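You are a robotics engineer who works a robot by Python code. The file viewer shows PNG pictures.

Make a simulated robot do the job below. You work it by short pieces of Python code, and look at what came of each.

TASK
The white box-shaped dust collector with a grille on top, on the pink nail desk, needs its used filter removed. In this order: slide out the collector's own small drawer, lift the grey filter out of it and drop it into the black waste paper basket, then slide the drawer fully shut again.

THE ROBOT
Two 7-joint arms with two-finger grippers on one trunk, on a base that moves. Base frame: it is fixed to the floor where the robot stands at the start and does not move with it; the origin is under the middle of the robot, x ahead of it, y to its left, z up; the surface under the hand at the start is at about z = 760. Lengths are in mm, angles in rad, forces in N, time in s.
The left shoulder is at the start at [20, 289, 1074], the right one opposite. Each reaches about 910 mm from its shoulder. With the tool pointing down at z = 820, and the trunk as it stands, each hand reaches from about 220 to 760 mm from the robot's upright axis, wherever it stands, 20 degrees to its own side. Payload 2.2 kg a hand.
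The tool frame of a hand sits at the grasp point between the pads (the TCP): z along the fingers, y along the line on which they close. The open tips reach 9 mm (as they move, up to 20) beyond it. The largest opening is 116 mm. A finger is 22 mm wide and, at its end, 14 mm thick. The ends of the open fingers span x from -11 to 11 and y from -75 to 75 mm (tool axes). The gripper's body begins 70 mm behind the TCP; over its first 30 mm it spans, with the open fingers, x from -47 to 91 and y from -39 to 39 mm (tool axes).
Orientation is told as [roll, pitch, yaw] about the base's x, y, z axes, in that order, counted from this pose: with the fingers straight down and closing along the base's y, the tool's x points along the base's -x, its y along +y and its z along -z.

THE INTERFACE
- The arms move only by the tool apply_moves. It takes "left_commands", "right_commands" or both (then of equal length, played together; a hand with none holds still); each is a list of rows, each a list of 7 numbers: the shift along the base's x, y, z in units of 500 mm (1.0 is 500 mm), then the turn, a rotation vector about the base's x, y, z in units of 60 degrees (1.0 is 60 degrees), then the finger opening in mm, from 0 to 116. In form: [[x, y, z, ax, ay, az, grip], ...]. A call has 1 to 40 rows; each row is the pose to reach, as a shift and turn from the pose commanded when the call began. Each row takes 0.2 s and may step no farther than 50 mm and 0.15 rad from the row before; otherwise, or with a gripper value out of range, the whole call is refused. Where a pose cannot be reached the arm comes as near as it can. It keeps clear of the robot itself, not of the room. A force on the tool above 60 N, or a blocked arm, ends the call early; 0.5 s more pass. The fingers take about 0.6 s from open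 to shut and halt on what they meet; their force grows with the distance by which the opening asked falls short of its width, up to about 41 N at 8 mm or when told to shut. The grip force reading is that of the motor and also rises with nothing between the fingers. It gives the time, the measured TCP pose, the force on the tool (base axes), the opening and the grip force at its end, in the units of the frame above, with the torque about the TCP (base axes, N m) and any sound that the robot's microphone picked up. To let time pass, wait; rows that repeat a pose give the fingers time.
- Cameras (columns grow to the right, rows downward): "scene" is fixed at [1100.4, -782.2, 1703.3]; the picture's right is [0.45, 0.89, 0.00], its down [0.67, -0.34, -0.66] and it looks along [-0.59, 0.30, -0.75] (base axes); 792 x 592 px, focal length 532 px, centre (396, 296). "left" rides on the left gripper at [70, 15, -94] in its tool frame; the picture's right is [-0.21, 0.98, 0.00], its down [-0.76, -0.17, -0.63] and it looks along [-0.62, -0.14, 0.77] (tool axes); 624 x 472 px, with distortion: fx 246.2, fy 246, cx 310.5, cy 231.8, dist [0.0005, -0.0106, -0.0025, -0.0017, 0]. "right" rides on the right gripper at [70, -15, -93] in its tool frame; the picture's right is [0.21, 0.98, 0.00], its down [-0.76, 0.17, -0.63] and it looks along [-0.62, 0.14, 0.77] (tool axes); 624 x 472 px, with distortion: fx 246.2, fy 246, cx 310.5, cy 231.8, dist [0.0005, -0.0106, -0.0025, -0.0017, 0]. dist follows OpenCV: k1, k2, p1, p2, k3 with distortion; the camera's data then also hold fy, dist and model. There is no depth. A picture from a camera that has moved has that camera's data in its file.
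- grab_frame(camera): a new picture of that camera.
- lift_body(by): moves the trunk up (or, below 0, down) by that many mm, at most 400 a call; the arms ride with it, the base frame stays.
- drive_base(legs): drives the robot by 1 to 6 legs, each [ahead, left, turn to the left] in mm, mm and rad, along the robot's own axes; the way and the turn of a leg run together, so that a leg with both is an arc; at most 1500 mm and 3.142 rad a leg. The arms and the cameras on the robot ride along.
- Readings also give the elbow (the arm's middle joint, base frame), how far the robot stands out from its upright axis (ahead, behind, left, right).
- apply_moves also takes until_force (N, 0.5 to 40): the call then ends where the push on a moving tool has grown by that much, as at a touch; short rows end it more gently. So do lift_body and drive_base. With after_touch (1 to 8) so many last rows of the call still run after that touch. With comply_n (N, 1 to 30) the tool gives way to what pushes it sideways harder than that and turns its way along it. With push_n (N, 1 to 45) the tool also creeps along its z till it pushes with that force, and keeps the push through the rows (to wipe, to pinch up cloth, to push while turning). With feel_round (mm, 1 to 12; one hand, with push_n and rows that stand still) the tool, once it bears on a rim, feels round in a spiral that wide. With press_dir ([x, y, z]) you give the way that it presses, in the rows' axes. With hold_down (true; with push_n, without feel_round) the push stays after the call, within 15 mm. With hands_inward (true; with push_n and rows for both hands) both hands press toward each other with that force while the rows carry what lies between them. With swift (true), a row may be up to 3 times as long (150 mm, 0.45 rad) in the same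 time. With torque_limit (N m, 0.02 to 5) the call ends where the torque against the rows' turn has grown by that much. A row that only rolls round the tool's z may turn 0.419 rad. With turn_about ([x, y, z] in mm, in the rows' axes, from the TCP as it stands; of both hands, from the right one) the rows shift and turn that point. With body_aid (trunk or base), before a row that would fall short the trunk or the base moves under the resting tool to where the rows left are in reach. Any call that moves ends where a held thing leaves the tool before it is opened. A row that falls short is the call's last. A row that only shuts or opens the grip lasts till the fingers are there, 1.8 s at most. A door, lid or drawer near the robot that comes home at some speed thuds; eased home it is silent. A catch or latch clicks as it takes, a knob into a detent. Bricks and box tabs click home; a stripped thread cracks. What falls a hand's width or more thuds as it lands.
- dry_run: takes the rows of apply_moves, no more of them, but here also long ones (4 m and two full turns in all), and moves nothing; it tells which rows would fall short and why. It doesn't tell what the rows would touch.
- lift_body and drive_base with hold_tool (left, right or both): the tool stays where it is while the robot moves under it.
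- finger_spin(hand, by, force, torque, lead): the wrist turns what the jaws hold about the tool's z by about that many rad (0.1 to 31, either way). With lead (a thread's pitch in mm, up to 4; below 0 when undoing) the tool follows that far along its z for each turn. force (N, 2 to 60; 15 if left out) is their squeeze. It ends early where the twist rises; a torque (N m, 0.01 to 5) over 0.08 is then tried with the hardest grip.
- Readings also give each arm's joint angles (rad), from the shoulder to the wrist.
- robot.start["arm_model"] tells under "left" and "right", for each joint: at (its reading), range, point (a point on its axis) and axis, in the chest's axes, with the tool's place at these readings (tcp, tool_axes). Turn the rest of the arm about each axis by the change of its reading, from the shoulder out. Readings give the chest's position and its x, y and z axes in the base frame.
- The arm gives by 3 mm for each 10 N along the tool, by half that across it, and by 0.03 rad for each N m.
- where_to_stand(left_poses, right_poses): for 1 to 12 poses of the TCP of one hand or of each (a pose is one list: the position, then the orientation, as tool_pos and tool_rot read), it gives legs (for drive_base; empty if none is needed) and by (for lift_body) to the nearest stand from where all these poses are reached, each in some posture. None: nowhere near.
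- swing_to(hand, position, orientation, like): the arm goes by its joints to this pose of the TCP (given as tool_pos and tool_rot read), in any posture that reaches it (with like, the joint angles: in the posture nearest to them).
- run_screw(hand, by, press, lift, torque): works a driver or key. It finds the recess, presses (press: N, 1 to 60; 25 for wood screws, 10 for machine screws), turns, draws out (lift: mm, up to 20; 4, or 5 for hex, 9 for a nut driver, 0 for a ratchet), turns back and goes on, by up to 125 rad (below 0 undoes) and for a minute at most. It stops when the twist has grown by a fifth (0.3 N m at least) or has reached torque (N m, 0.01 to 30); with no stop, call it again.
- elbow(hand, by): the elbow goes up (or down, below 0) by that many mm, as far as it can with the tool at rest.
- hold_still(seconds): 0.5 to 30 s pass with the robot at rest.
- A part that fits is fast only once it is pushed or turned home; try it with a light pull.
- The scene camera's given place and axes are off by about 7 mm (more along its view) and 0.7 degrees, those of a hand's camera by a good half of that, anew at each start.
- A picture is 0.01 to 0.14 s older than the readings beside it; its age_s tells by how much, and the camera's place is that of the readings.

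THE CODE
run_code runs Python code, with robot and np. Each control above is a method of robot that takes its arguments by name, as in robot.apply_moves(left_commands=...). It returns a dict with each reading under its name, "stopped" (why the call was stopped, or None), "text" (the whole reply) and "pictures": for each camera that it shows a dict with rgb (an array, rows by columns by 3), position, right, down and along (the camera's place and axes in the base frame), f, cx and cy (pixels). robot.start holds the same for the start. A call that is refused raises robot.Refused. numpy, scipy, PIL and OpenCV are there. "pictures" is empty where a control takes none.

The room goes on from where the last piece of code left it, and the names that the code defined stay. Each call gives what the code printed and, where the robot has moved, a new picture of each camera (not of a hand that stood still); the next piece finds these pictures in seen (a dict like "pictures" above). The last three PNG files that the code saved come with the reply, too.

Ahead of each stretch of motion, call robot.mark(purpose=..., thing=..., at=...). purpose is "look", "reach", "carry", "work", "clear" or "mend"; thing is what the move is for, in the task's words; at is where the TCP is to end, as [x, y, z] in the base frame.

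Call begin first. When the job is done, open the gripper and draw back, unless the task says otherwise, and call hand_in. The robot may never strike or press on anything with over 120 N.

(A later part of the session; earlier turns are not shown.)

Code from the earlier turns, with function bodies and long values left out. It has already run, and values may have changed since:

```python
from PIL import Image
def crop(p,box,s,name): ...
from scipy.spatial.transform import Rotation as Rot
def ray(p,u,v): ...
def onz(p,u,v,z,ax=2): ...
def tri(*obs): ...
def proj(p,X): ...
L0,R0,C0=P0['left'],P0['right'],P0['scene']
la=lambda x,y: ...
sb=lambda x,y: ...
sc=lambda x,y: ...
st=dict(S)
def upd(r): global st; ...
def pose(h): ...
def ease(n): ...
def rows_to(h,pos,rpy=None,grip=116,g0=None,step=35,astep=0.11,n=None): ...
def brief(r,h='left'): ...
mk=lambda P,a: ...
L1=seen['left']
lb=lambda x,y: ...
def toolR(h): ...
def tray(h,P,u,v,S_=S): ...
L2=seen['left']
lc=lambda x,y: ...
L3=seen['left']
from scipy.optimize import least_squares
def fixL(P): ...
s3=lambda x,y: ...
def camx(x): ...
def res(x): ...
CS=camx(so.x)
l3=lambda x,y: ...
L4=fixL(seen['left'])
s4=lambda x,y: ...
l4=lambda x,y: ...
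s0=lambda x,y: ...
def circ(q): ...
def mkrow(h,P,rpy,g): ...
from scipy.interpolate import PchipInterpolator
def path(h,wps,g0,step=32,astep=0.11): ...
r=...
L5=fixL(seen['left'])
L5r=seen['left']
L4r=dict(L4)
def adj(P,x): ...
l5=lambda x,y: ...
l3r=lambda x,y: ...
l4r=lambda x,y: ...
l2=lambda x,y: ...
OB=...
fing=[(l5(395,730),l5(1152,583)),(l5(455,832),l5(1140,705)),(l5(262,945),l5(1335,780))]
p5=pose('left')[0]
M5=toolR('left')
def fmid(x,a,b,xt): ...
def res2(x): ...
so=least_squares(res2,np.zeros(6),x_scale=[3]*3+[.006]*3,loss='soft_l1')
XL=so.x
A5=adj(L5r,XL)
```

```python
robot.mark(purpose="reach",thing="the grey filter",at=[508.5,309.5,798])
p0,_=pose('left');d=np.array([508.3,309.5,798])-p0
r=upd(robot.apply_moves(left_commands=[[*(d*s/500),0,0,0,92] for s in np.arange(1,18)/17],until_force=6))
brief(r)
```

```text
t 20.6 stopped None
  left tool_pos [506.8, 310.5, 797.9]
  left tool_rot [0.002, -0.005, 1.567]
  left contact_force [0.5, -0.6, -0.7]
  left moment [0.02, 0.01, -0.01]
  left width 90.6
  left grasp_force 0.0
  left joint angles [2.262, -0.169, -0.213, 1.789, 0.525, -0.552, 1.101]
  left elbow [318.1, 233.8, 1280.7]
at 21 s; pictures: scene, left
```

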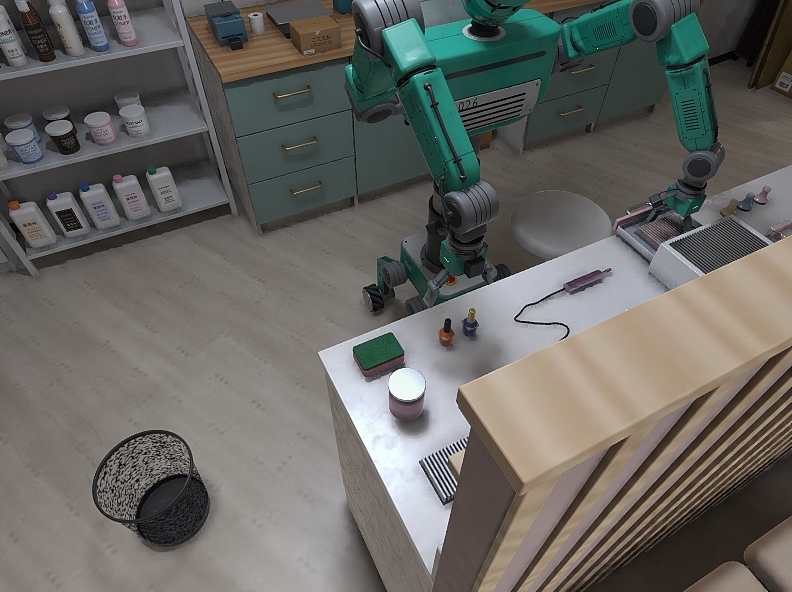

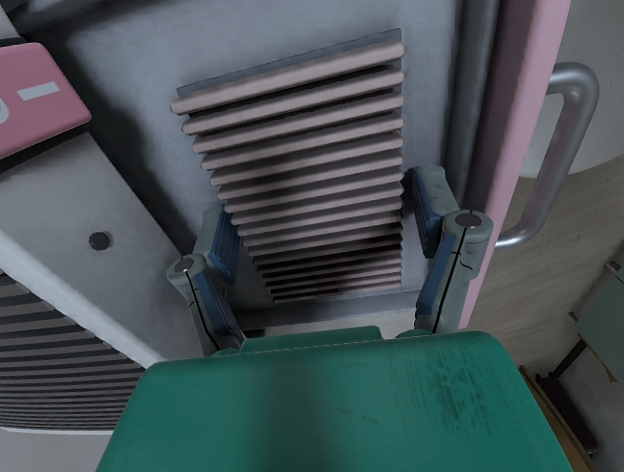

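```python
r=upd(robot.apply_moves(left_commands=[[0,0,0,0,0,0,75]]))
brief(r)
if r['left_grasp_force']>8:
    robot.mark(purpose="carry",thing="the grey filter",at=[490,300,920])
    r=upd(robot.apply_moves(left_commands=path('left',[([506,310,850],[0,0,1.567],75),([490,300,920],[0,0,1.567],75)],75,step=22)))
    brief(r)
```

```text
t 21.3 stopped None
  left tool_pos [506.0, 310.2, 798.1]
  left tool_rot [0.0, -0.005, 1.567]
  left contact_force [-0.6, 0.2, 2.6]
  left moment [-0.06, -0.04, -0.02]
  left width 81.1
  left grasp_force 30.7
  left joint angles [2.264, -0.169, -0.213, 1.789, 0.525, -0.553, 1.101]
  left elbow [321.3, 234.6, 1280.4]
t 23.0 stopped None
  left tool_pos [492.0, 300.9, 920.7]
  left tool_rot [-0.003, 0.005, 1.571]
  left contact_force [0.2, -0.5, -1.7]
  left moment [-0.01, 0.02, -0.03]
  left width 81.1
  left grasp_force 39.8
  left joint angles [2.546, -0.206, -0.215, 1.855, 0.431, -0.764, 1.187]
  left elbow [249.5, 220.2, 1353.3]
at 23 s; pictures: scene, left
```

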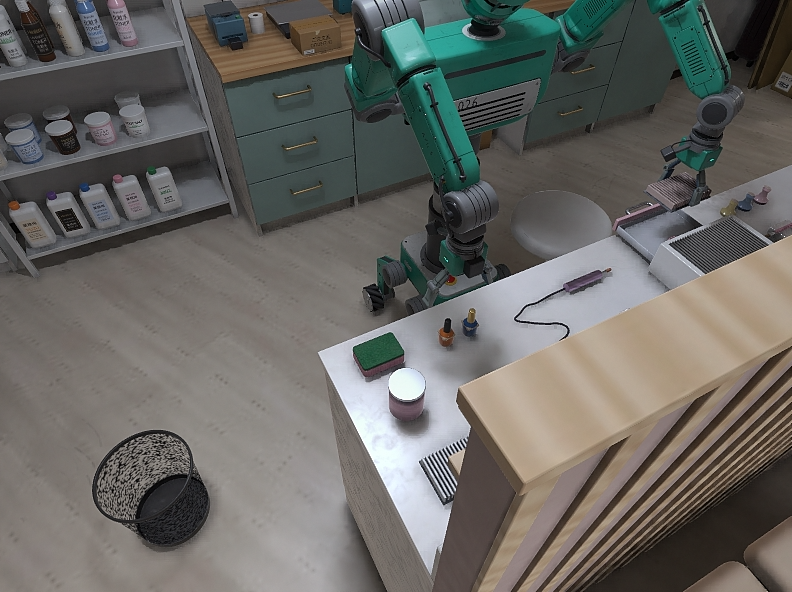

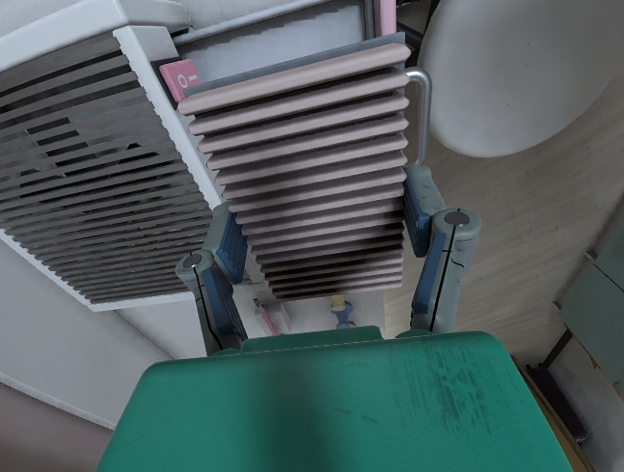

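```python
crop(R0,(400,0,624,110),6,'a.png')
Rn=robot.grab_frame(camera='right')['pictures']['right']
print([onz(R0,*q,z) for q,z in [((490,35),25),((497,30),70),((545,2),90),((556,55),25),((566,52),70),((576,2),90),((500,2),50)]])
A7=adj(seen['left'],XL)
for z in (450,480,510):print('stool',z,circ(np.array([onz(A7,*q,z) for q in [(420,70),(440,140),(490,157),(560,130),(622,40),(440,5)]])))
crop(seen['scene'],(600,150,740,290),8,'b.png')
def sim(legs,x=0,y=0,th=0):
    out=[(x,y,th)]
    for a,l,t in legs:
        for i in range(40):
            m=th+t/80;x+=(a*np.cos(m)-l*np.sin(m))/40;y+=(a*np.sin(m)+l*np.cos(m))/40;th+=t/40;out.append((x,y,th))
    return np.array(out)
def leg_to(a,b):
    t=b[2]-a[2];m=a[2]+t/2;d=np.array(b[:2])-a[:2];k=np.sinc(t/2/np.pi)
    return [float((d[0]*np.cos(m)+d[1]*np.sin(m))/k),float((-d[0]*np.sin(m)+d[1]*np.cos(m))/k),float(t)]
def W(s,p):c,n=np.cos(s[2]),np.sin(s[2]);return np.array([s[0]+c*p[0]-n*p[1],s[1]+n*p[0]+c*p[1]])
a=np.array([-2,1,0.]);b=np.array([-40,-180,0.]);c=np.array([-50,-610,-1.35])
legs=[leg_to(a,b),leg_to(b,c)];print(legs)
for s in sim(legs,*a)[40::5]:print(np.round(s,2).tolist(),'FL',W(s,(274,240)),'RL',W(s,(-274,240)),'FR',W(s,(274,-240)),'Lh',W(s,(492,301)),'Rh',W(s,(530,-343)))
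B=np.array([256,-1120])-c[:2];print('basket in body',W([0,0,-c[2]],B))
print(st['stands out'])
```

```text
[array([344. , 199.5,  25. ]), array([333.7, 187.3,  70. ]), array([244.7, 271.4,  90. ]), array([335.2, 452.6,  25. ]), array([325.5, 442. ,  70. ]), array([217.3, 362.3,  90. ]), array([271.3, 166.2,  50. ])]
stool 450 (array([ 92.3, 350.3]), 196.1)
stool 480 (array([112.8, 343.9]), 185.8)
stool 510 (array([133.3, 337.5]), 175.5)
[[-38.0, -181.0, 0.0], [281.81697943953515, -369.36988409998906, -1.35]]
[-40.0, -180.0, 0.0] FL [234.  60.] RL [-314.   60.] FR [ 234. -420.] Lh [452. 121.] Rh [ 490. -523.]
[-8.82, -228.92, -0.17] FL [301.6 -38.3] RL [-238.6   53.7] FR [ 221.  -511.5] Lh [526.7 -14.8] Rh [ 456.  -656.1]
[13.69, -282.38, -0.34] FL [ 351.7 -146.6] RL [-165.4   34.8] FR [ 192.8 -599.6] Lh [ 577.6 -161.3] Rh [ 400.2 -781.5]
[26.91, -338.86, -0.51] FL [ 382.9 -261.8] RL [-96.3   3.9] FR [ 150.2 -681.6] Lh [ 603.2 -314.2] Rh [ 324.1 -895.8]
[30.45, -396.76, -0.67] FL [ 394.3 -380.6] RL [-33.5 -38.2] FR [  94.4 -755.4] Lh [ 602.7 -469.2] Rh [ 229.9 -995.7]
[24.22, -454.44, -0.84] FL [ 385.7 -499.6] RL [ 21.4 -90.2] FR [  27.  -818.7] Lh [ 576.1 -622. ] Rh [  120.2 -1078.4]
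[8.39, -510.25, -1.01] FL [ 357.1 -615.5] RL [  66.8 -150.7] FR [ -50.  -869.8] Lh [ 524.3 -768.1] Rh [   -1.8 -1141.5]
[-16.58, -562.6, -1.18] FL [ 309.5 -724.9] RL [ 101.4 -218. ] FR [-134.5 -907.2] Lh [ 448.7 -903.4] Rh [ -132.6 -1183.2]
[-50.0, -610.02, -1.35] FL [ 244.2 -824.8] RL [ 124.2 -290.1] FR [-224.2 -929.9] Lh [  351.4 -1024.2] Rh [ -268.6 -1202.3]
basket in body [564.6 186.9]
[581.0, 274.0, 356.0, 424.0]
at 23 s; pictures: a.png, b.png
```

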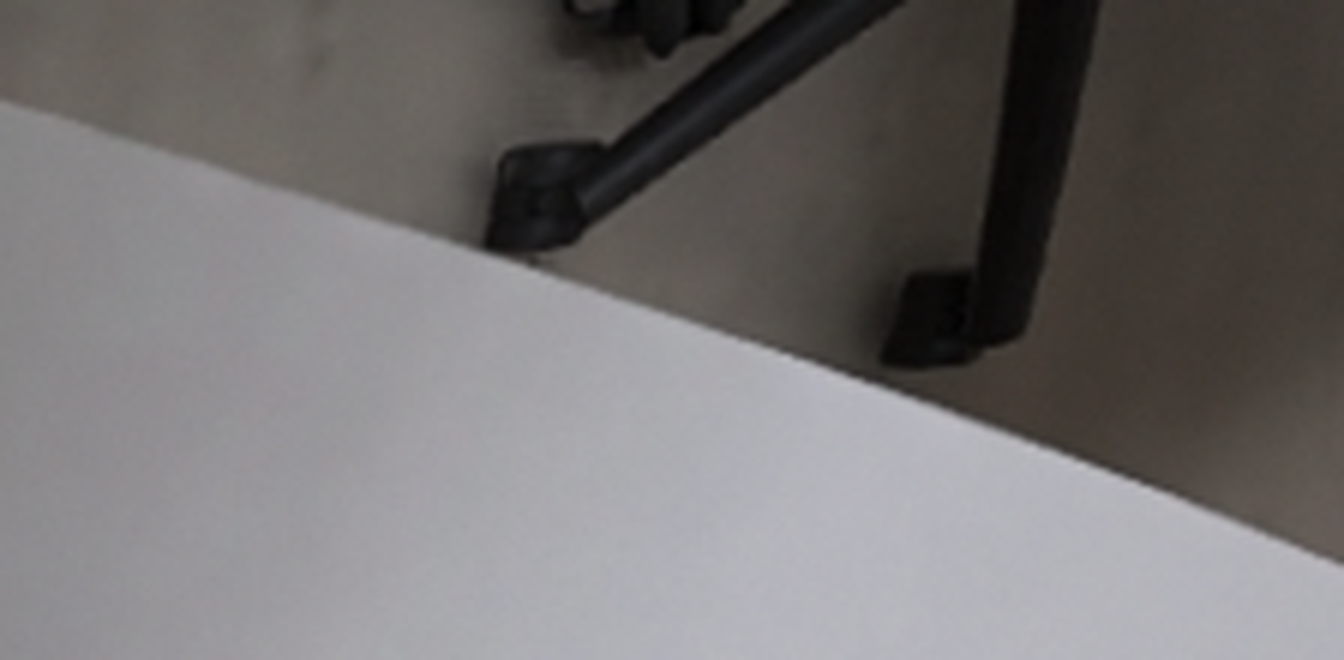

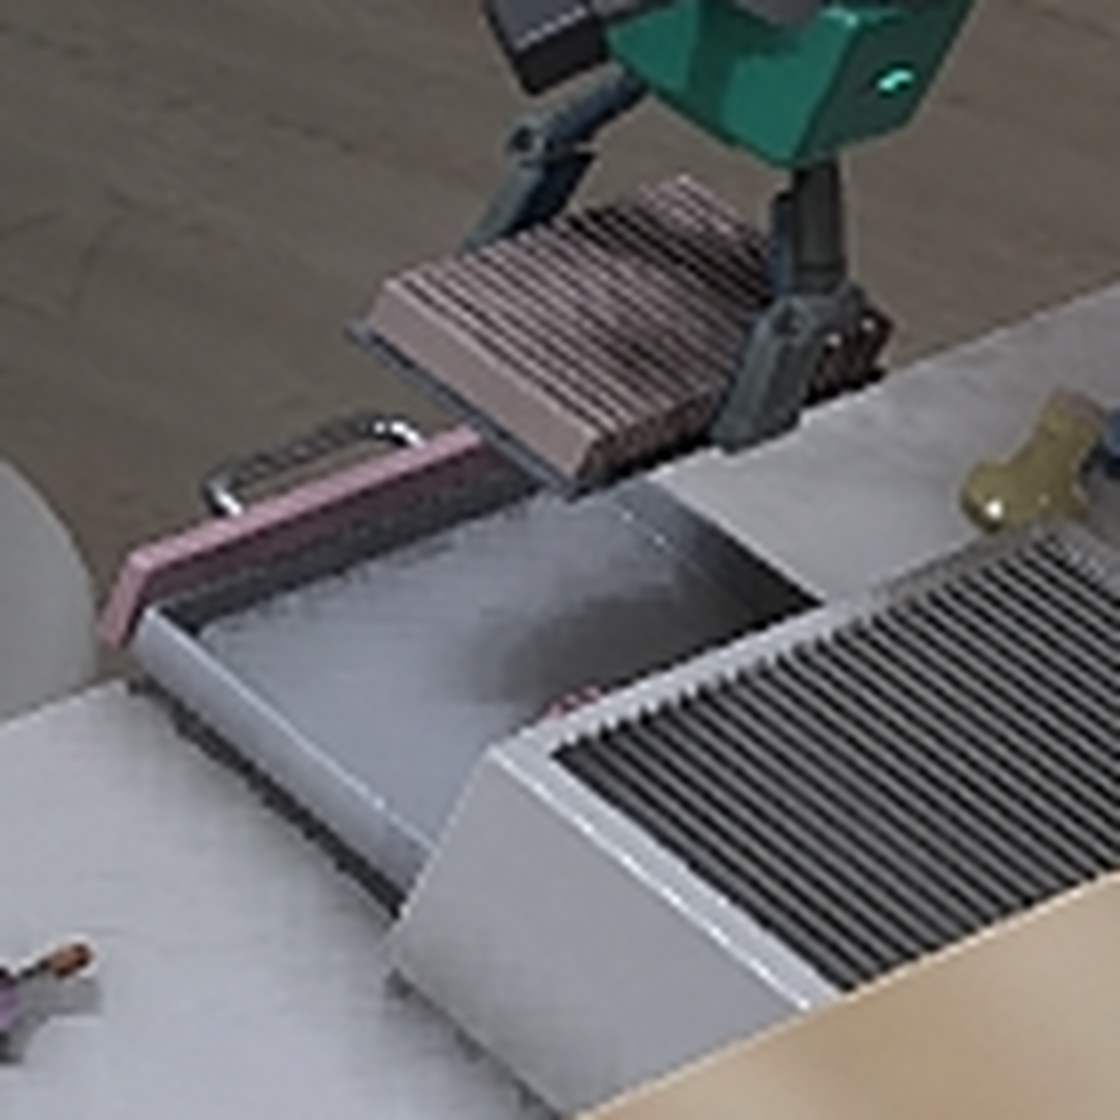

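```python
a=np.array([-2,1,0.]);b=np.array([-2,-220,0.])
for th in (-1.2,-1.35):
    c=np.r_[np.array([256,-1120])-W([0,0,th],(492,301)),th]
    legs=[leg_to(a,b),leg_to(b,c)];T=sim(legs,*a)
    print(c,legs,'FLx',max(W(s,(274,240))[0] for s in T),'RLy',max(W(s,(-274,240))[1] for s in T[40:]),'Lhx',max(W(s,(492,301))[0] for s in T))
print(robot.dry_run(left_commands=[mkrow('left',[492,301,z],[0,0,1.571],75) for z in (700,500,420,380,340,300)])['text'])
```

```text
[-202.8 -770.5   -1.2] [[0.0, -221.0, 0.0], [154.17788903023447, -603.2980994644804, -1.2]] FLx 354.9494479688538 RLy 19.999999999999858 Lhx 578.6712883794262
[-145.4 -705.9   -1.4] [[0.0, -221.0, 0.0], [206.99231888512227, -506.55576931183, -1.35]] FLx 381.84581135369103 RLy 19.999999999999858 Lhx 601.7529796974926
left hand would fall short: row 6 (row 6: the arm is stretched; short by 41.0 mm and 0.0 rad; the last pose is in reach with the trunk moved by -150.0 mm; with body_aid the robot looks for a place from which the rows are in reach)
at 23 s; pictures: scene
```

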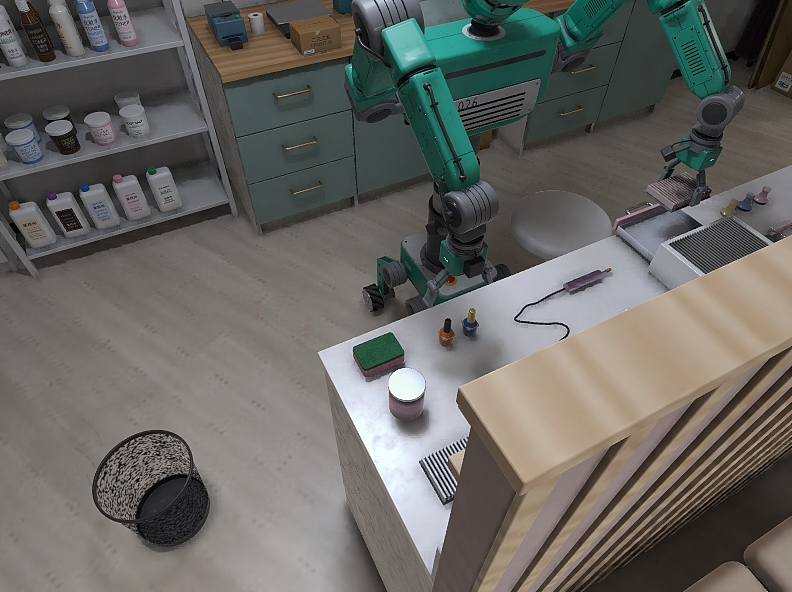

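```python
robot.mark(purpose="carry",thing="the grey filter",at=[256,-1120,920])
r=upd(robot.drive_base(legs=[[0,-221,0],[154,-603,-1.2]]))
print(r['text'])
```

```text
t: 28.3
left_tool_pos: [265.6, -1124.3, 920.7]
left_tool_rot: [-0.001, 0.004, 0.389]
left_contact_force: [-0.1, -0.1, 0.8]
left_moment: [-0.02, -0.01, 0.02]
left_width: 81.1
left_grasp_force: 39.6
left_joint angles: [2.545, -0.208, -0.213, 1.855, 0.431, -0.764, 1.187]
left_elbow: [97.1, -927.5, 1354.2]
right_tool_pos: [-314.3, -1404.4, 916.9]
right_tool_rot: [0.003, 0.003, -1.182]
right_contact_force: [-0.5, 0.3, -0.4]
right_moment: [0.03, 0.01, 0.02]
right_width: 114.6
right_grasp_force: 0.1
right_joint angles: [2.485, 0.213, 0.059, 1.686, -0.281, -0.815, 0.11]
right_elbow: [-435.2, -1163.8, 1337.0]
trunk travel left (down, up): [-217.0, 273.0]
robot x, y, heading: [-200.5, -783.8, -1.186]
stands out: [581.0, 295.0, 355.0, 425.0]
chest position: [-197.2, -787.7, 1072.4]
chest axes: [[0.3793, -0.9253, -0.0043], [0.9253, 0.3792, 0.0011], [0.0006, -0.0044, 1.0]]
cut short: leg 2
at 28 s; pictures: scene, right, left
```

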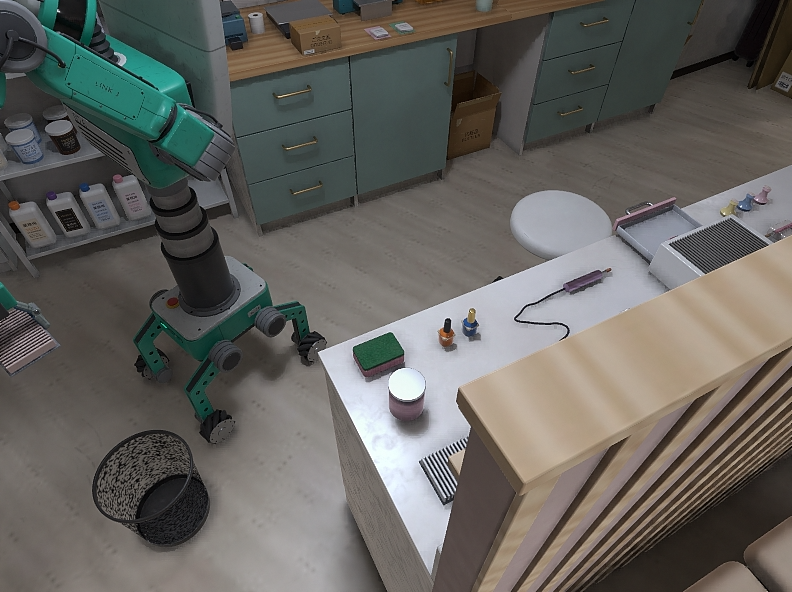

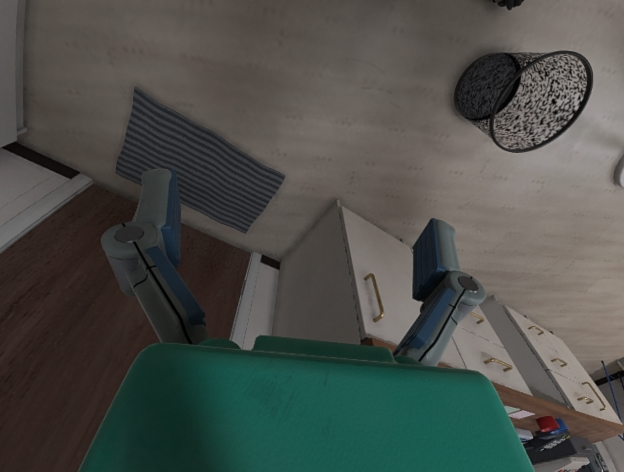

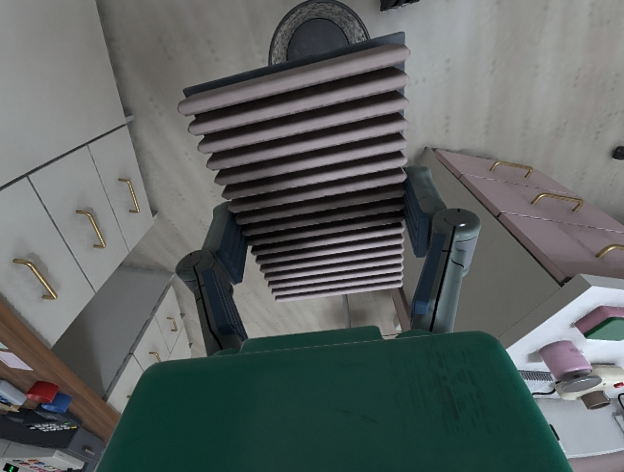

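```python
print(r['stopped'],[k for k in r.keys()])
R8=seen['right'];A8=adj(seen['left'],XL);C8=seen['scene']
for z in (260,275,290):
    print(z,circ(np.array([onz(R8,*q,z) for q in [(492,125),(515,151),(560,130),(591,80),(568,51),(525,70)]])),circ(np.array([onz(A8,*q,z) for q in [(269,60),(276,28),(305,2),(350,9),(369,36)]])))
df=np.abs(C8['rgb'].astype(int)-C0['rgb'].astype(int)).max(2)
Image.fromarray(np.clip(df*4,0,255).astype('uint8')).resize((1188,888)).save('a.png')
```

```text
None ['stopped', 'text', 't', 'left_tool_pos', 'left_tool_rot', 'left_contact_force', 'left_moment', 'left_width', 'left_grasp_force', 'left_joint angles', 'left_elbow', 'right_tool_pos', 'right_tool_rot', 'right_contact_force', 'right_moment', 'right_width', 'right_grasp_force', 'right_joint angles', 'right_elbow', 'trunk travel left (down, up)', 'robot x, y, heading', 'stands out', 'chest position', 'chest axes', 'cut short', 'pictures']
260 (array([  270. , -1104.1]), 126.9) (array([  261.3, -1105.2]), 132.9)
275 (array([  257.5, -1109. ]), 124.4) (array([  259.9, -1105.9]), 130.3)
290 (array([  245. , -1113.8]), 121.8) (array([  258.6, -1106.6]), 127.7)
at 28 s; pictures: a.png
```

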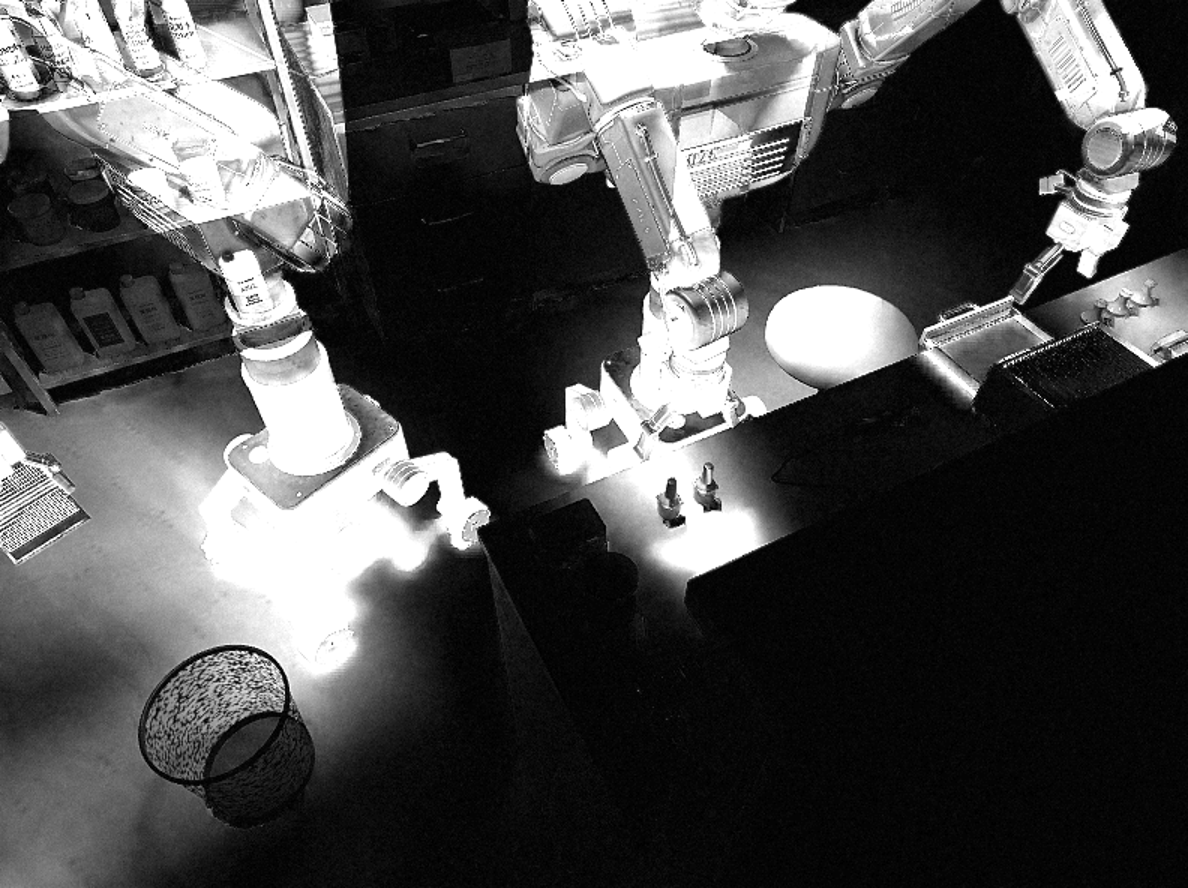

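```python
rows=rows_to('left',[258,-1110,365],None,75,step=38)
d=robot.dry_run(left_commands=rows);print(d['text'])
if 'every row' in d['text']:
    robot.mark(purpose="carry",thing="the grey filter",at=[258,-1110,365])
    r=upd(robot.apply_moves(left_commands=rows));brief(r)
```

```text
every row is in reach
t 32.0 stopped None
  left tool_pos [258.2, -1110.5, 364.8]
  left tool_rot [-0.001, 0.004, 0.389]
  left contact_force [0.0, -0.2, 0.0]
  left moment [0.01, 0.02, 0.02]
  left width 80.7
  left grasp_force 39.1
  left joint angles [1.087, -0.075, -0.246, 0.754, 0.543, -0.368, 1.243]
  left elbow [173.9, -984.9, 878.7]
at 32 s; pictures: scene, left
```

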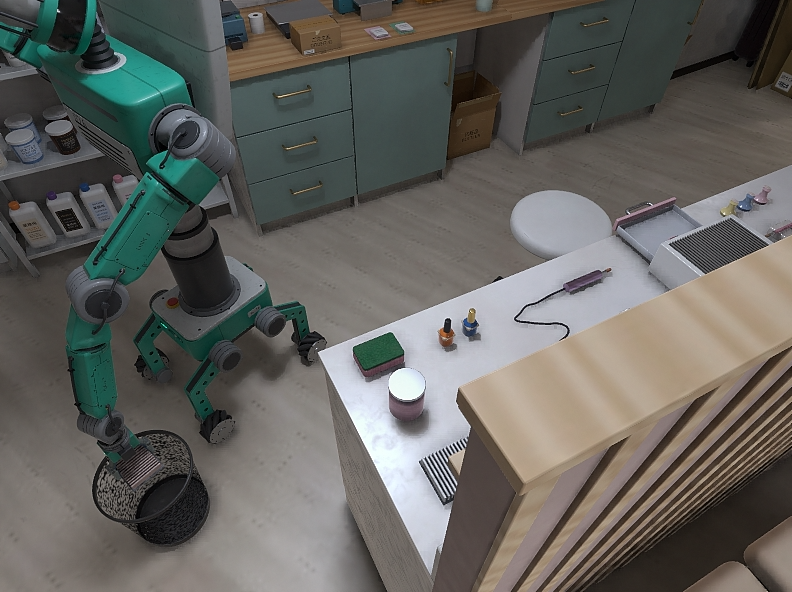

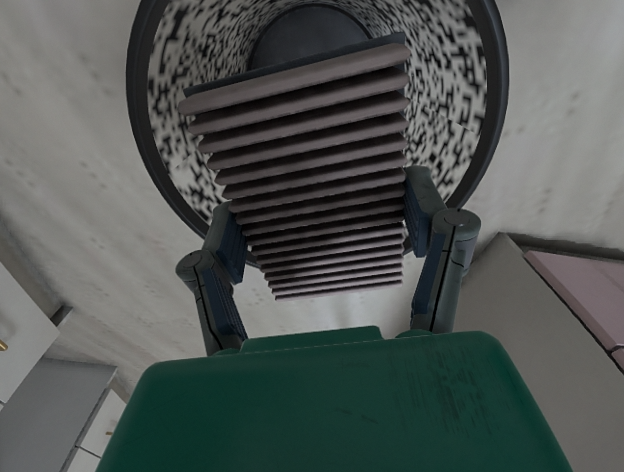

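```python
A9=adj(seen['left'],XL)
cc,rr=circ(np.array([onz(A9,*q,273) for q in [(153,5),(136,85),(160,180),(195,225),(470,182),(498,90),(482,5)]]));print(cc,rr)
if np.linalg.norm(cc-pose('left')[0][:2])<25:
    robot.mark(purpose="clear",thing="the grey filter",at=[258,-1110,365])
    r=upd(robot.apply_moves(left_commands=[[0,0,0,0,0,0,112]]));print(r['text'])
```

```text
[  266.3 -1108.4] 134.6
t: 33.3
left_tool_pos: [257.7, -1110.9, 365.0]
left_tool_rot: [0.001, 0.004, 0.389]
left_contact_force: [0.3, -0.5, -0.4]
left_mean force: [0.12, -0.05, 0.24]
left_moment: [0.0, -0.01, 0.02]
left_width: 111.0
left_grasp_force: 0.1
left_joint angles: [1.086, -0.077, -0.25, 0.752, 0.541, -0.372, 1.246]
left_elbow: [173.7, -982.0, 878.9]
right_tool_pos: [-313.5, -1403.8, 919.5]
right_tool_rot: [0.001, 0.003, -1.182]
right_contact_force: [-0.5, -0.1, -0.4]
right_mean force: [0.03, -0.13, 0.02]
right_moment: [-0.01, 0.0, -0.01]
right_width: 114.6
right_grasp_force: 0.1
right_joint angles: [2.487, 0.213, 0.059, 1.688, -0.281, -0.815, 0.112]
right_elbow: [-433.7, -1164.2, 1336.4]
left joints allow a turn about the tool's z of: [5.061, -1.92]
trunk travel left (down, up): [-217.0, 273.0]
robot x, y, heading: [-200.1, -783.6, -1.186]
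stands out: [581.0, 295.0, 349.0, 424.0]
chest position: [-196.8, -787.2, 1074.6]
chest axes: [[0.3794, -0.9252, -0.0045], [0.9252, 0.3794, 0.0006], [0.0011, -0.0044, 1.0]]
heard: thud
at 33 s; pictures: scene, left
```

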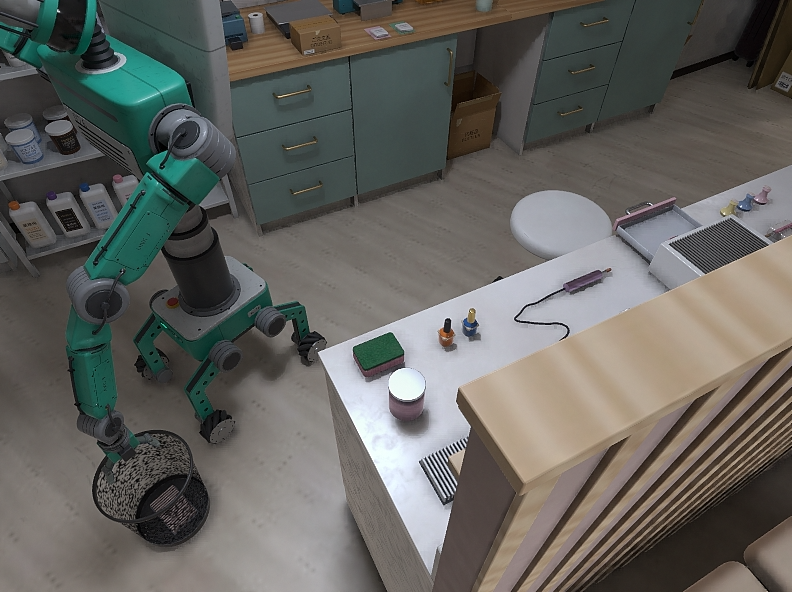

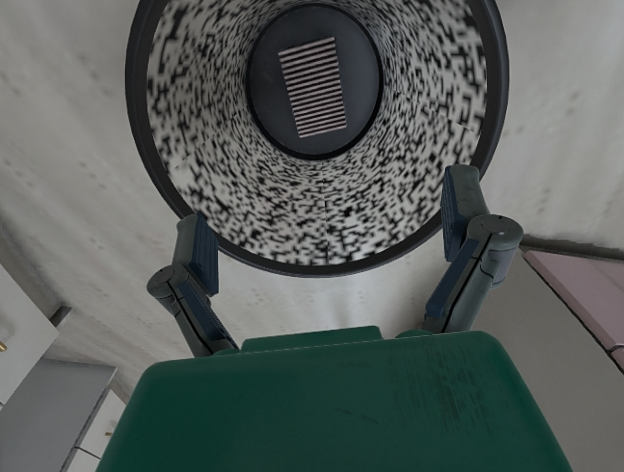

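```python
print('caster',onz(CS,498,278,50))
a=np.array(st['robot x, y, heading']);c=np.array([-60,-230,0.])
leg=leg_to(a,c);print(leg)
for s in sim([leg],*a)[::5]:print(np.round(s,2).tolist(),'FL',W(s,(274,240)),'RL',W(s,(-295,240)),'FR',W(s,(274,-240)),'Lh',W(s,(420,400)),'Rh',W(s,(530,-343)))
Pup=np.r_[W(a,(420,400)),920];print(Pup)
rows=rows_to('left',Pup,[0,-.3,a[2]],30,g0=112,step=38)
print(len(rows),robot.dry_run(left_commands=rows)['text'])
```

```text
caster [-73.9 321.8  50. ]
[-205.00515722259195, 570.2142767421349, 1.186]
[-200.1, -783.6, -1.19] FL [ 125.2 -947.5] RL [ -88.4 -420.1] FR [ -319.7 -1127.7] Lh [  328.3 -1022.7] Rh [ -319.1 -1403.6]
[-147.6, -729.1, -1.04] FL [ 198.3 -843.1] RL [ -90.8 -353.1] FR [ -215.1 -1087. ] Lh [ 410.3 -887.6] Rh [ -173.7 -1359.9]
[-103.72, -667.44, -0.89] FL [ 255.3 -729.1] RL [-103.1 -287.1] FR [ -117.6 -1031.4] Lh [ 471.5 -741.8] Rh [  -36.4 -1295.1]
[-69.43, -599.98, -0.74] FL [ 294.7 -608. ] RL [-125.  -223.8] FR [ -29.4 -962. ] Lh [ 510.5 -588.5] Rh [   89.9 -1210.8]
[-45.48, -528.19, -0.59] FL [ 315.9 -482.3] RL [-156.  -164.3] FR [  47.6 -880.3] Lh [ 526.4 -431.2] Rh [  202.3 -1108.8]
[-32.4, -453.65, -0.44] FL [ 318.2 -354.9] RL [-195.4 -110.1] FR [ 111.7 -788.2] Lh [ 518.8 -273.3] Rh [ 298.5 -991.3]
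[-30.47, -378.0, -0.3] FL [ 301.7 -228.5] RL [-242.5  -62.3] FR [ 161.5 -687.6] Lh [ 488.1 -118.2] Rh [ 376.2 -860.9]
[-39.74, -302.89, -0.15] FL [ 266.7 -106. ] RL [-296.1  -22. ] FR [ 195.8 -580.7] Lh [434.7  30.7] Rh [ 433.8 -720.4]
[-59.99, -229.98, -0.0] FL [214.  10.] RL [-355.   10.] FR [ 214. -470.] Lh [360. 170.] Rh [ 470. -573.]
[  328.3 -1022.7   920. ]
15 every row is in reach
at 33 s; pictures: scene
```

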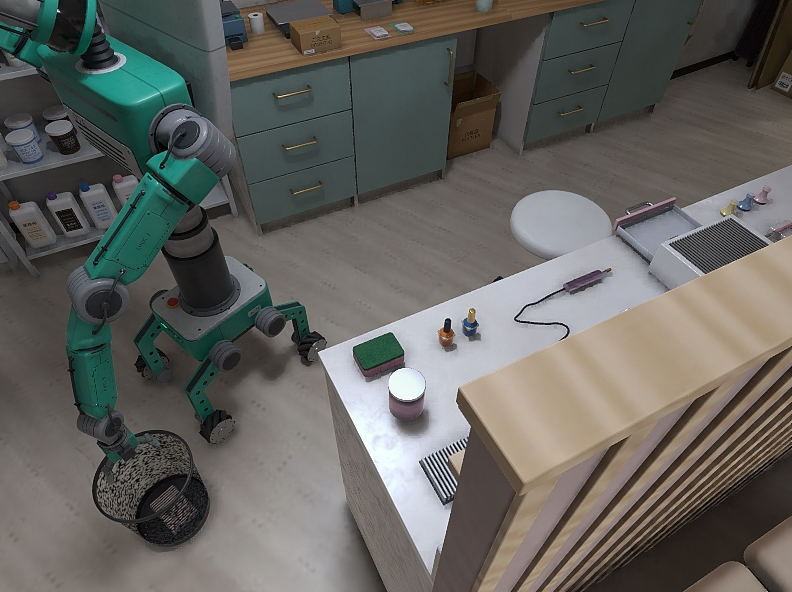

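```python
robot.mark(purpose="clear",thing="the black waste paper basket",at=[float(v) for v in Pup])
r=upd(robot.apply_moves(left_commands=rows));brief(r)
if r['stopped'] is None and r['left_tool_pos'][2]>905:
    robot.mark(purpose="reach",thing="the dust collector's drawer handle",at=[360,170,920])
    r=upd(robot.drive_base(legs=[leg]));print(r['text'])
```

```text
t 37.3 stopped None
  left tool_pos [330.8, -1020.4, 920.8]
  left tool_rot [-0.007, -0.296, -1.184]
  left contact_force [-0.3, 0.0, 0.2]
  left moment [0.0, -0.01, 0.04]
  left width 28.6
  left grasp_force 0.0
  left joint angles [2.82, 0.274, -0.213, 2.255, -0.37, -0.239, 0.026]
  left elbow [224.3, -780.1, 1395.2]
t: 41.2
left_tool_pos: [345.3, 165.1, 919.8]
left_tool_rot: [-0.005, -0.298, 0.016]
left_contact_force: [0.6, 0.4, -0.6]
left_moment: [0.0, 0.02, -0.03]
left_width: 28.6
left_grasp_force: 0.1
left_joint angles: [2.82, 0.271, -0.213, 2.257, -0.37, -0.234, 0.026]
left_elbow: [83.4, 154.8, 1397.7]
right_tool_pos: [466.2, -572.4, 918.3]
right_tool_rot: [0.001, 0.001, 0.019]
right_contact_force: [-0.8, 0.5, 0.3]
right_moment: [0.0, 0.01, 0.01]
right_width: 114.6
right_grasp_force: 0.0
right_joint angles: [2.485, 0.211, 0.059, 1.684, -0.279, -0.817, 0.112]
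right_elbow: [200.0, -598.3, 1338.4]
trunk travel left (down, up): [-217.0, 273.0]
robot x, y, heading: [-71.3, -241.8, 0.018]
stands out: [581.0, 297.0, 459.0, 422.0]
chest position: [-66.2, -239.8, 1073.2]
chest axes: [[0.9998, 0.0183, -0.0038], [-0.0183, 0.9998, -0.0005], [0.0037, 0.0006, 1.0]]
cut short: leg 1
at 41 s; pictures: scene, right, left
```

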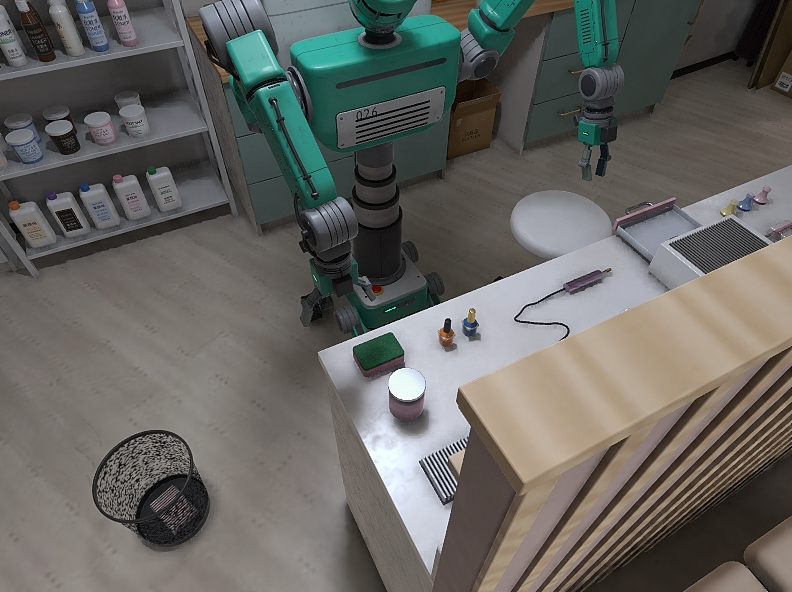

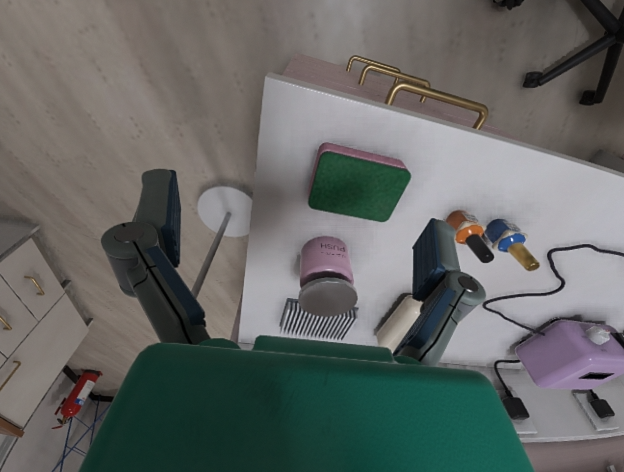

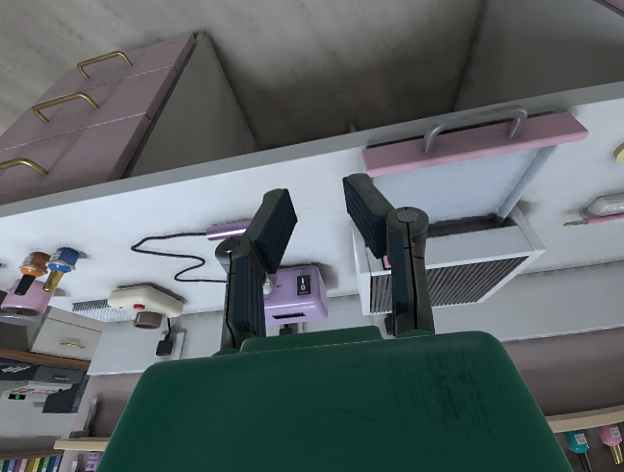

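```python
A10=adj(seen['left'],XL)
crop(A10,(340,80,610,300),4,'a.png')
print('bar',[onz(A10,*q,793.5) for q in [(431,131),(521,112),(475,119),(428,150),(514,134)]])
print('topFL',onz(A10,546,250,853.5))
print(robot.dry_run(left_commands=[mkrow('left',P,[0,-.3,0],30) for P in ([360,310,830],[368,310,798],[450,310,798],[535,310,798],[440,300,900])])['text'])
```

```text
bar [array([404. , 272. , 793.5]), array([402.6, 350.9, 793.5]), array([400.4, 310.2, 793.5]), array([426.4, 273.5, 793.5]), array([426.9, 355.6, 793.5])]
topFL [581.6 436.8 853.5]
every row is in reach
at 41 s; pictures: scene, a.png
```

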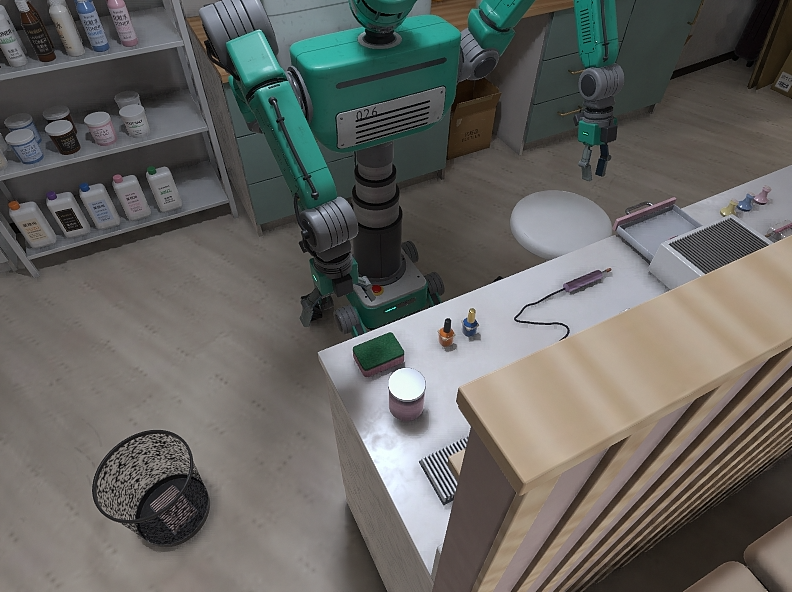

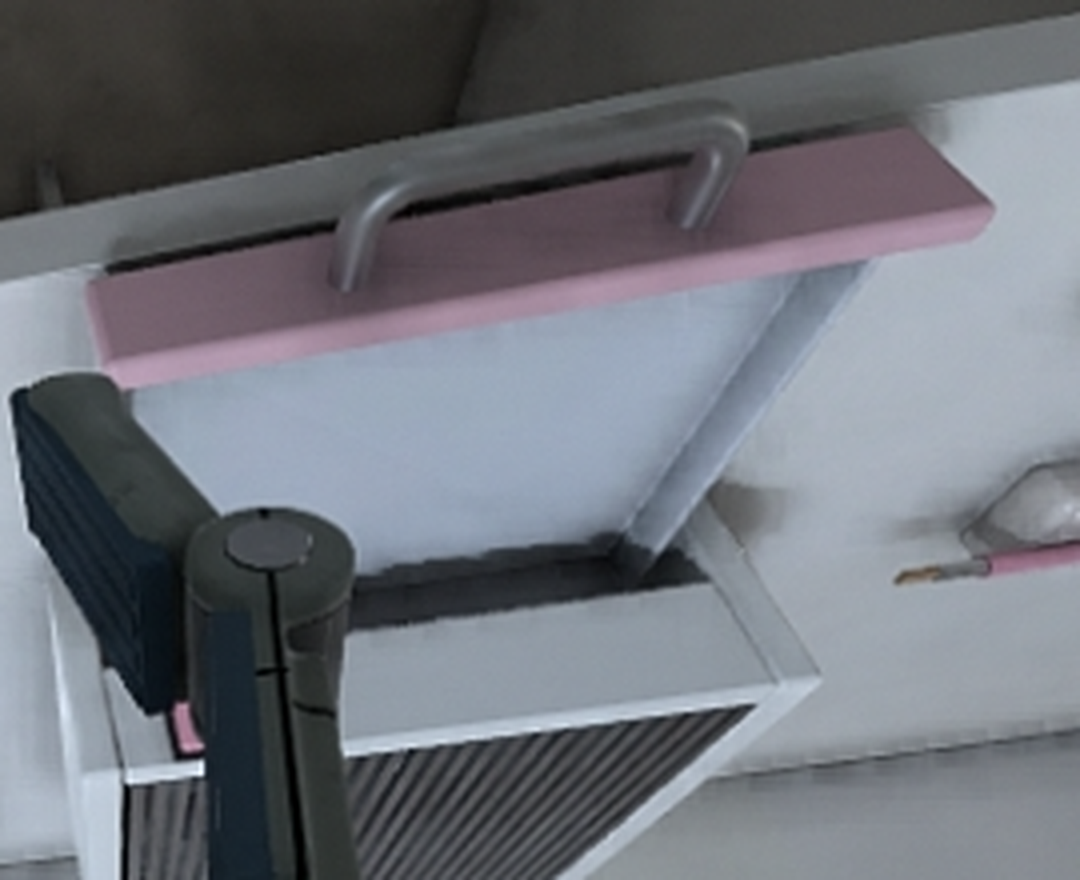

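```python
robot.mark(purpose="reach",thing="the dust collector's drawer handle",at=[368,311,799])
r=upd(robot.apply_moves(left_commands=path('left',[([352,275,830],[0,-.3,0],30),([368,311,799],[0,-.3,0],30)],30,step=30)));brief(r)
if r['stopped'] is None:
    robot.mark(purpose="work",thing="the dust collector's drawer",at=[525,311,799])
    p0,_=pose('left');d=np.array([535,311,799])-p0
    r=upd(robot.apply_moves(left_commands=[[*(d*s/500),0,0,0,30] for s in np.arange(1,35)/34],until_force=10));print(r['text'])
```

```text
t 43.1 stopped None
  left tool_pos [365.3, 313.9, 797.1]
  left tool_rot [0.0, -0.298, 0.0]
  left contact_force [-0.3, -0.4, 0.3]
  left moment [0.01, 0.0, -0.01]
  left width 28.6
  left grasp_force 0.0
  left joint angles [2.524, 0.646, -0.33, 1.937, -0.534, -0.166, -0.199]
  left elbow [126.5, 276.0, 1288.0]
t: 50.2
left_tool_pos: [521.4, 308.5, 801.4]
left_tool_rot: [0.002, -0.298, 0.002]
left_contact_force: [0.6, 0.1, 0.0]
left_moment: [-0.01, -0.02, -0.01]
left_width: 28.6
left_grasp_force: 0.0
left_joint angles: [2.189, 0.595, 0.017, 1.393, -0.419, -0.478, -0.206]
left_elbow: [205.9, 255.4, 1224.7]
right_tool_pos: [466.1, -572.9, 918.3]
right_tool_rot: [0.001, 0.002, 0.02]
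right_contact_force: [-0.3, 0.2, -0.6]
right_moment: [0.01, 0.0, 0.01]
right_width: 114.6
right_grasp_force: 0.0
right_joint angles: [2.487, 0.213, 0.059, 1.688, -0.281, -0.815, 0.11]
right_elbow: [197.6, -599.6, 1337.6]
left joints allow a turn about the tool's z of: [3.142, -4.189]
trunk travel left (down, up): [-217.0, 273.0]
robot x, y, heading: [-71.2, -242.2, 0.018]
stands out: [623.0, 297.0, 586.0, 422.0]
chest position: [-65.5, -238.9, 1072.7]
chest axes: [[0.9998, 0.0177, -0.0044], [-0.0177, 0.9998, -0.0012], [0.0044, 0.0013, 1.0]]
heard: thud
stopped in row 33 (left hand): the force on the tool changed by as much as was asked; the commanded pose now lies on the row's line, as far along as the tool got
at 50 s; pictures: scene, left
```

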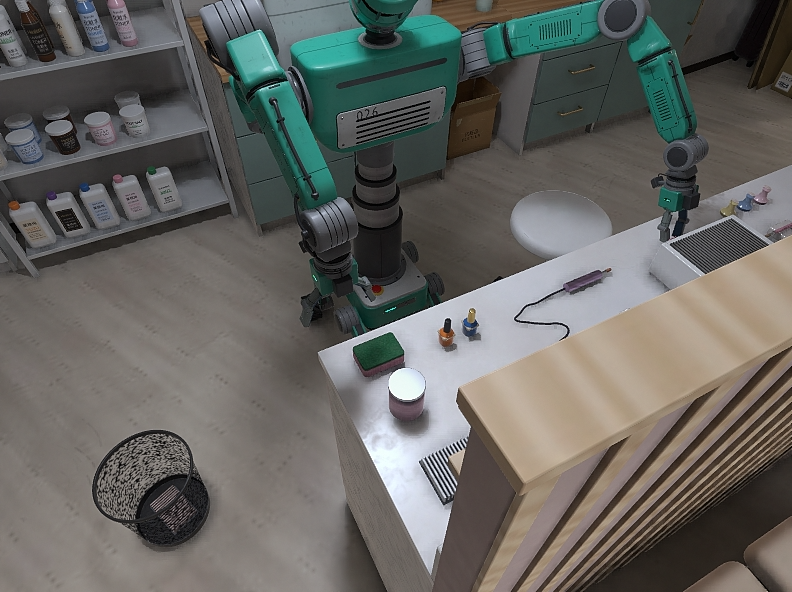

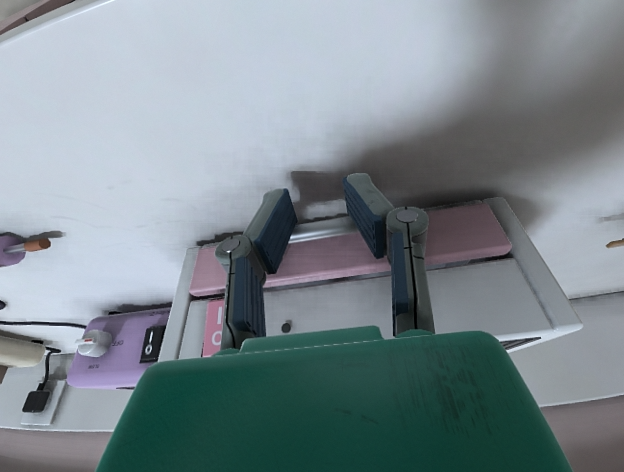

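```python
A11=adj(seen['left'],XL)
A1=adj(L1,XL);A2=adj(L2,XL);A0=adj(L0,XL)
def T(*ob):return tri(*[(adj(P,XL),u,v) for P,u,v in ob])
K={'pinkTL':T(la(952,236),lb(1098,260),l2(1372,372)),'pinkBL':T(la(885,222),lb(1037,138),l2(1270,187)),'pinkBR':T(la(163,393),lb(103,333),l2(103,393)),
 'pinkTR':T(la(159,425),lb(87,457)),'led':T(*OB['led']),'topFL':T(*OB['topFL']),'hBL':T(lb(1100,125),l2(1337,160)),'hBR':T(lb(63,340),l2(60,392))}
from PIL import ImageDraw
im=Image.fromarray(A11['rgb']).crop((150,170,600,380)).resize((1800,840),Image.LANCZOS);dr=ImageDraw.Draw(im)
for k,(X,e) in K.items():
    u,v=(proj(A11,X)[0]+.5-[150,170])*4;print(k,X,e,u.round(),v.round());dr.ellipse((u-3,v-3,u+3,v+3),fill='red')
im.save('a.png')
```

```text
pinkTL [566.8 413.1 807. ] [0.9, 0.4, 0.7] 1453.0 298.0
pinkBL [566.4 412.6 774.5] [0.3, 1.0, 0.9] 1349.0 129.0
pinkBR [566.1 207.5 772.8] [0.4, 1.3, 1.0] 207.0 316.0
pinkTR [567.3 207.1 806.6] [0.1, 0.1] 173.0 486.0
led [572.9 273.9 837. ] [0.1, 0.7, 0.7, 0.6, 0.2] 554.0 631.0
topFL [574.5 428.1 853.5] [0.5, 1.9, 0.6, 2.0] 1728.0 619.0
hBL [576.6 431.3 765.5] [1.1, 1.1] 1416.0 107.0
hBR [574.6 190.2 765. ] [1.2, 1.2] 160.0 316.0
at 50 s; pictures: a.png
```

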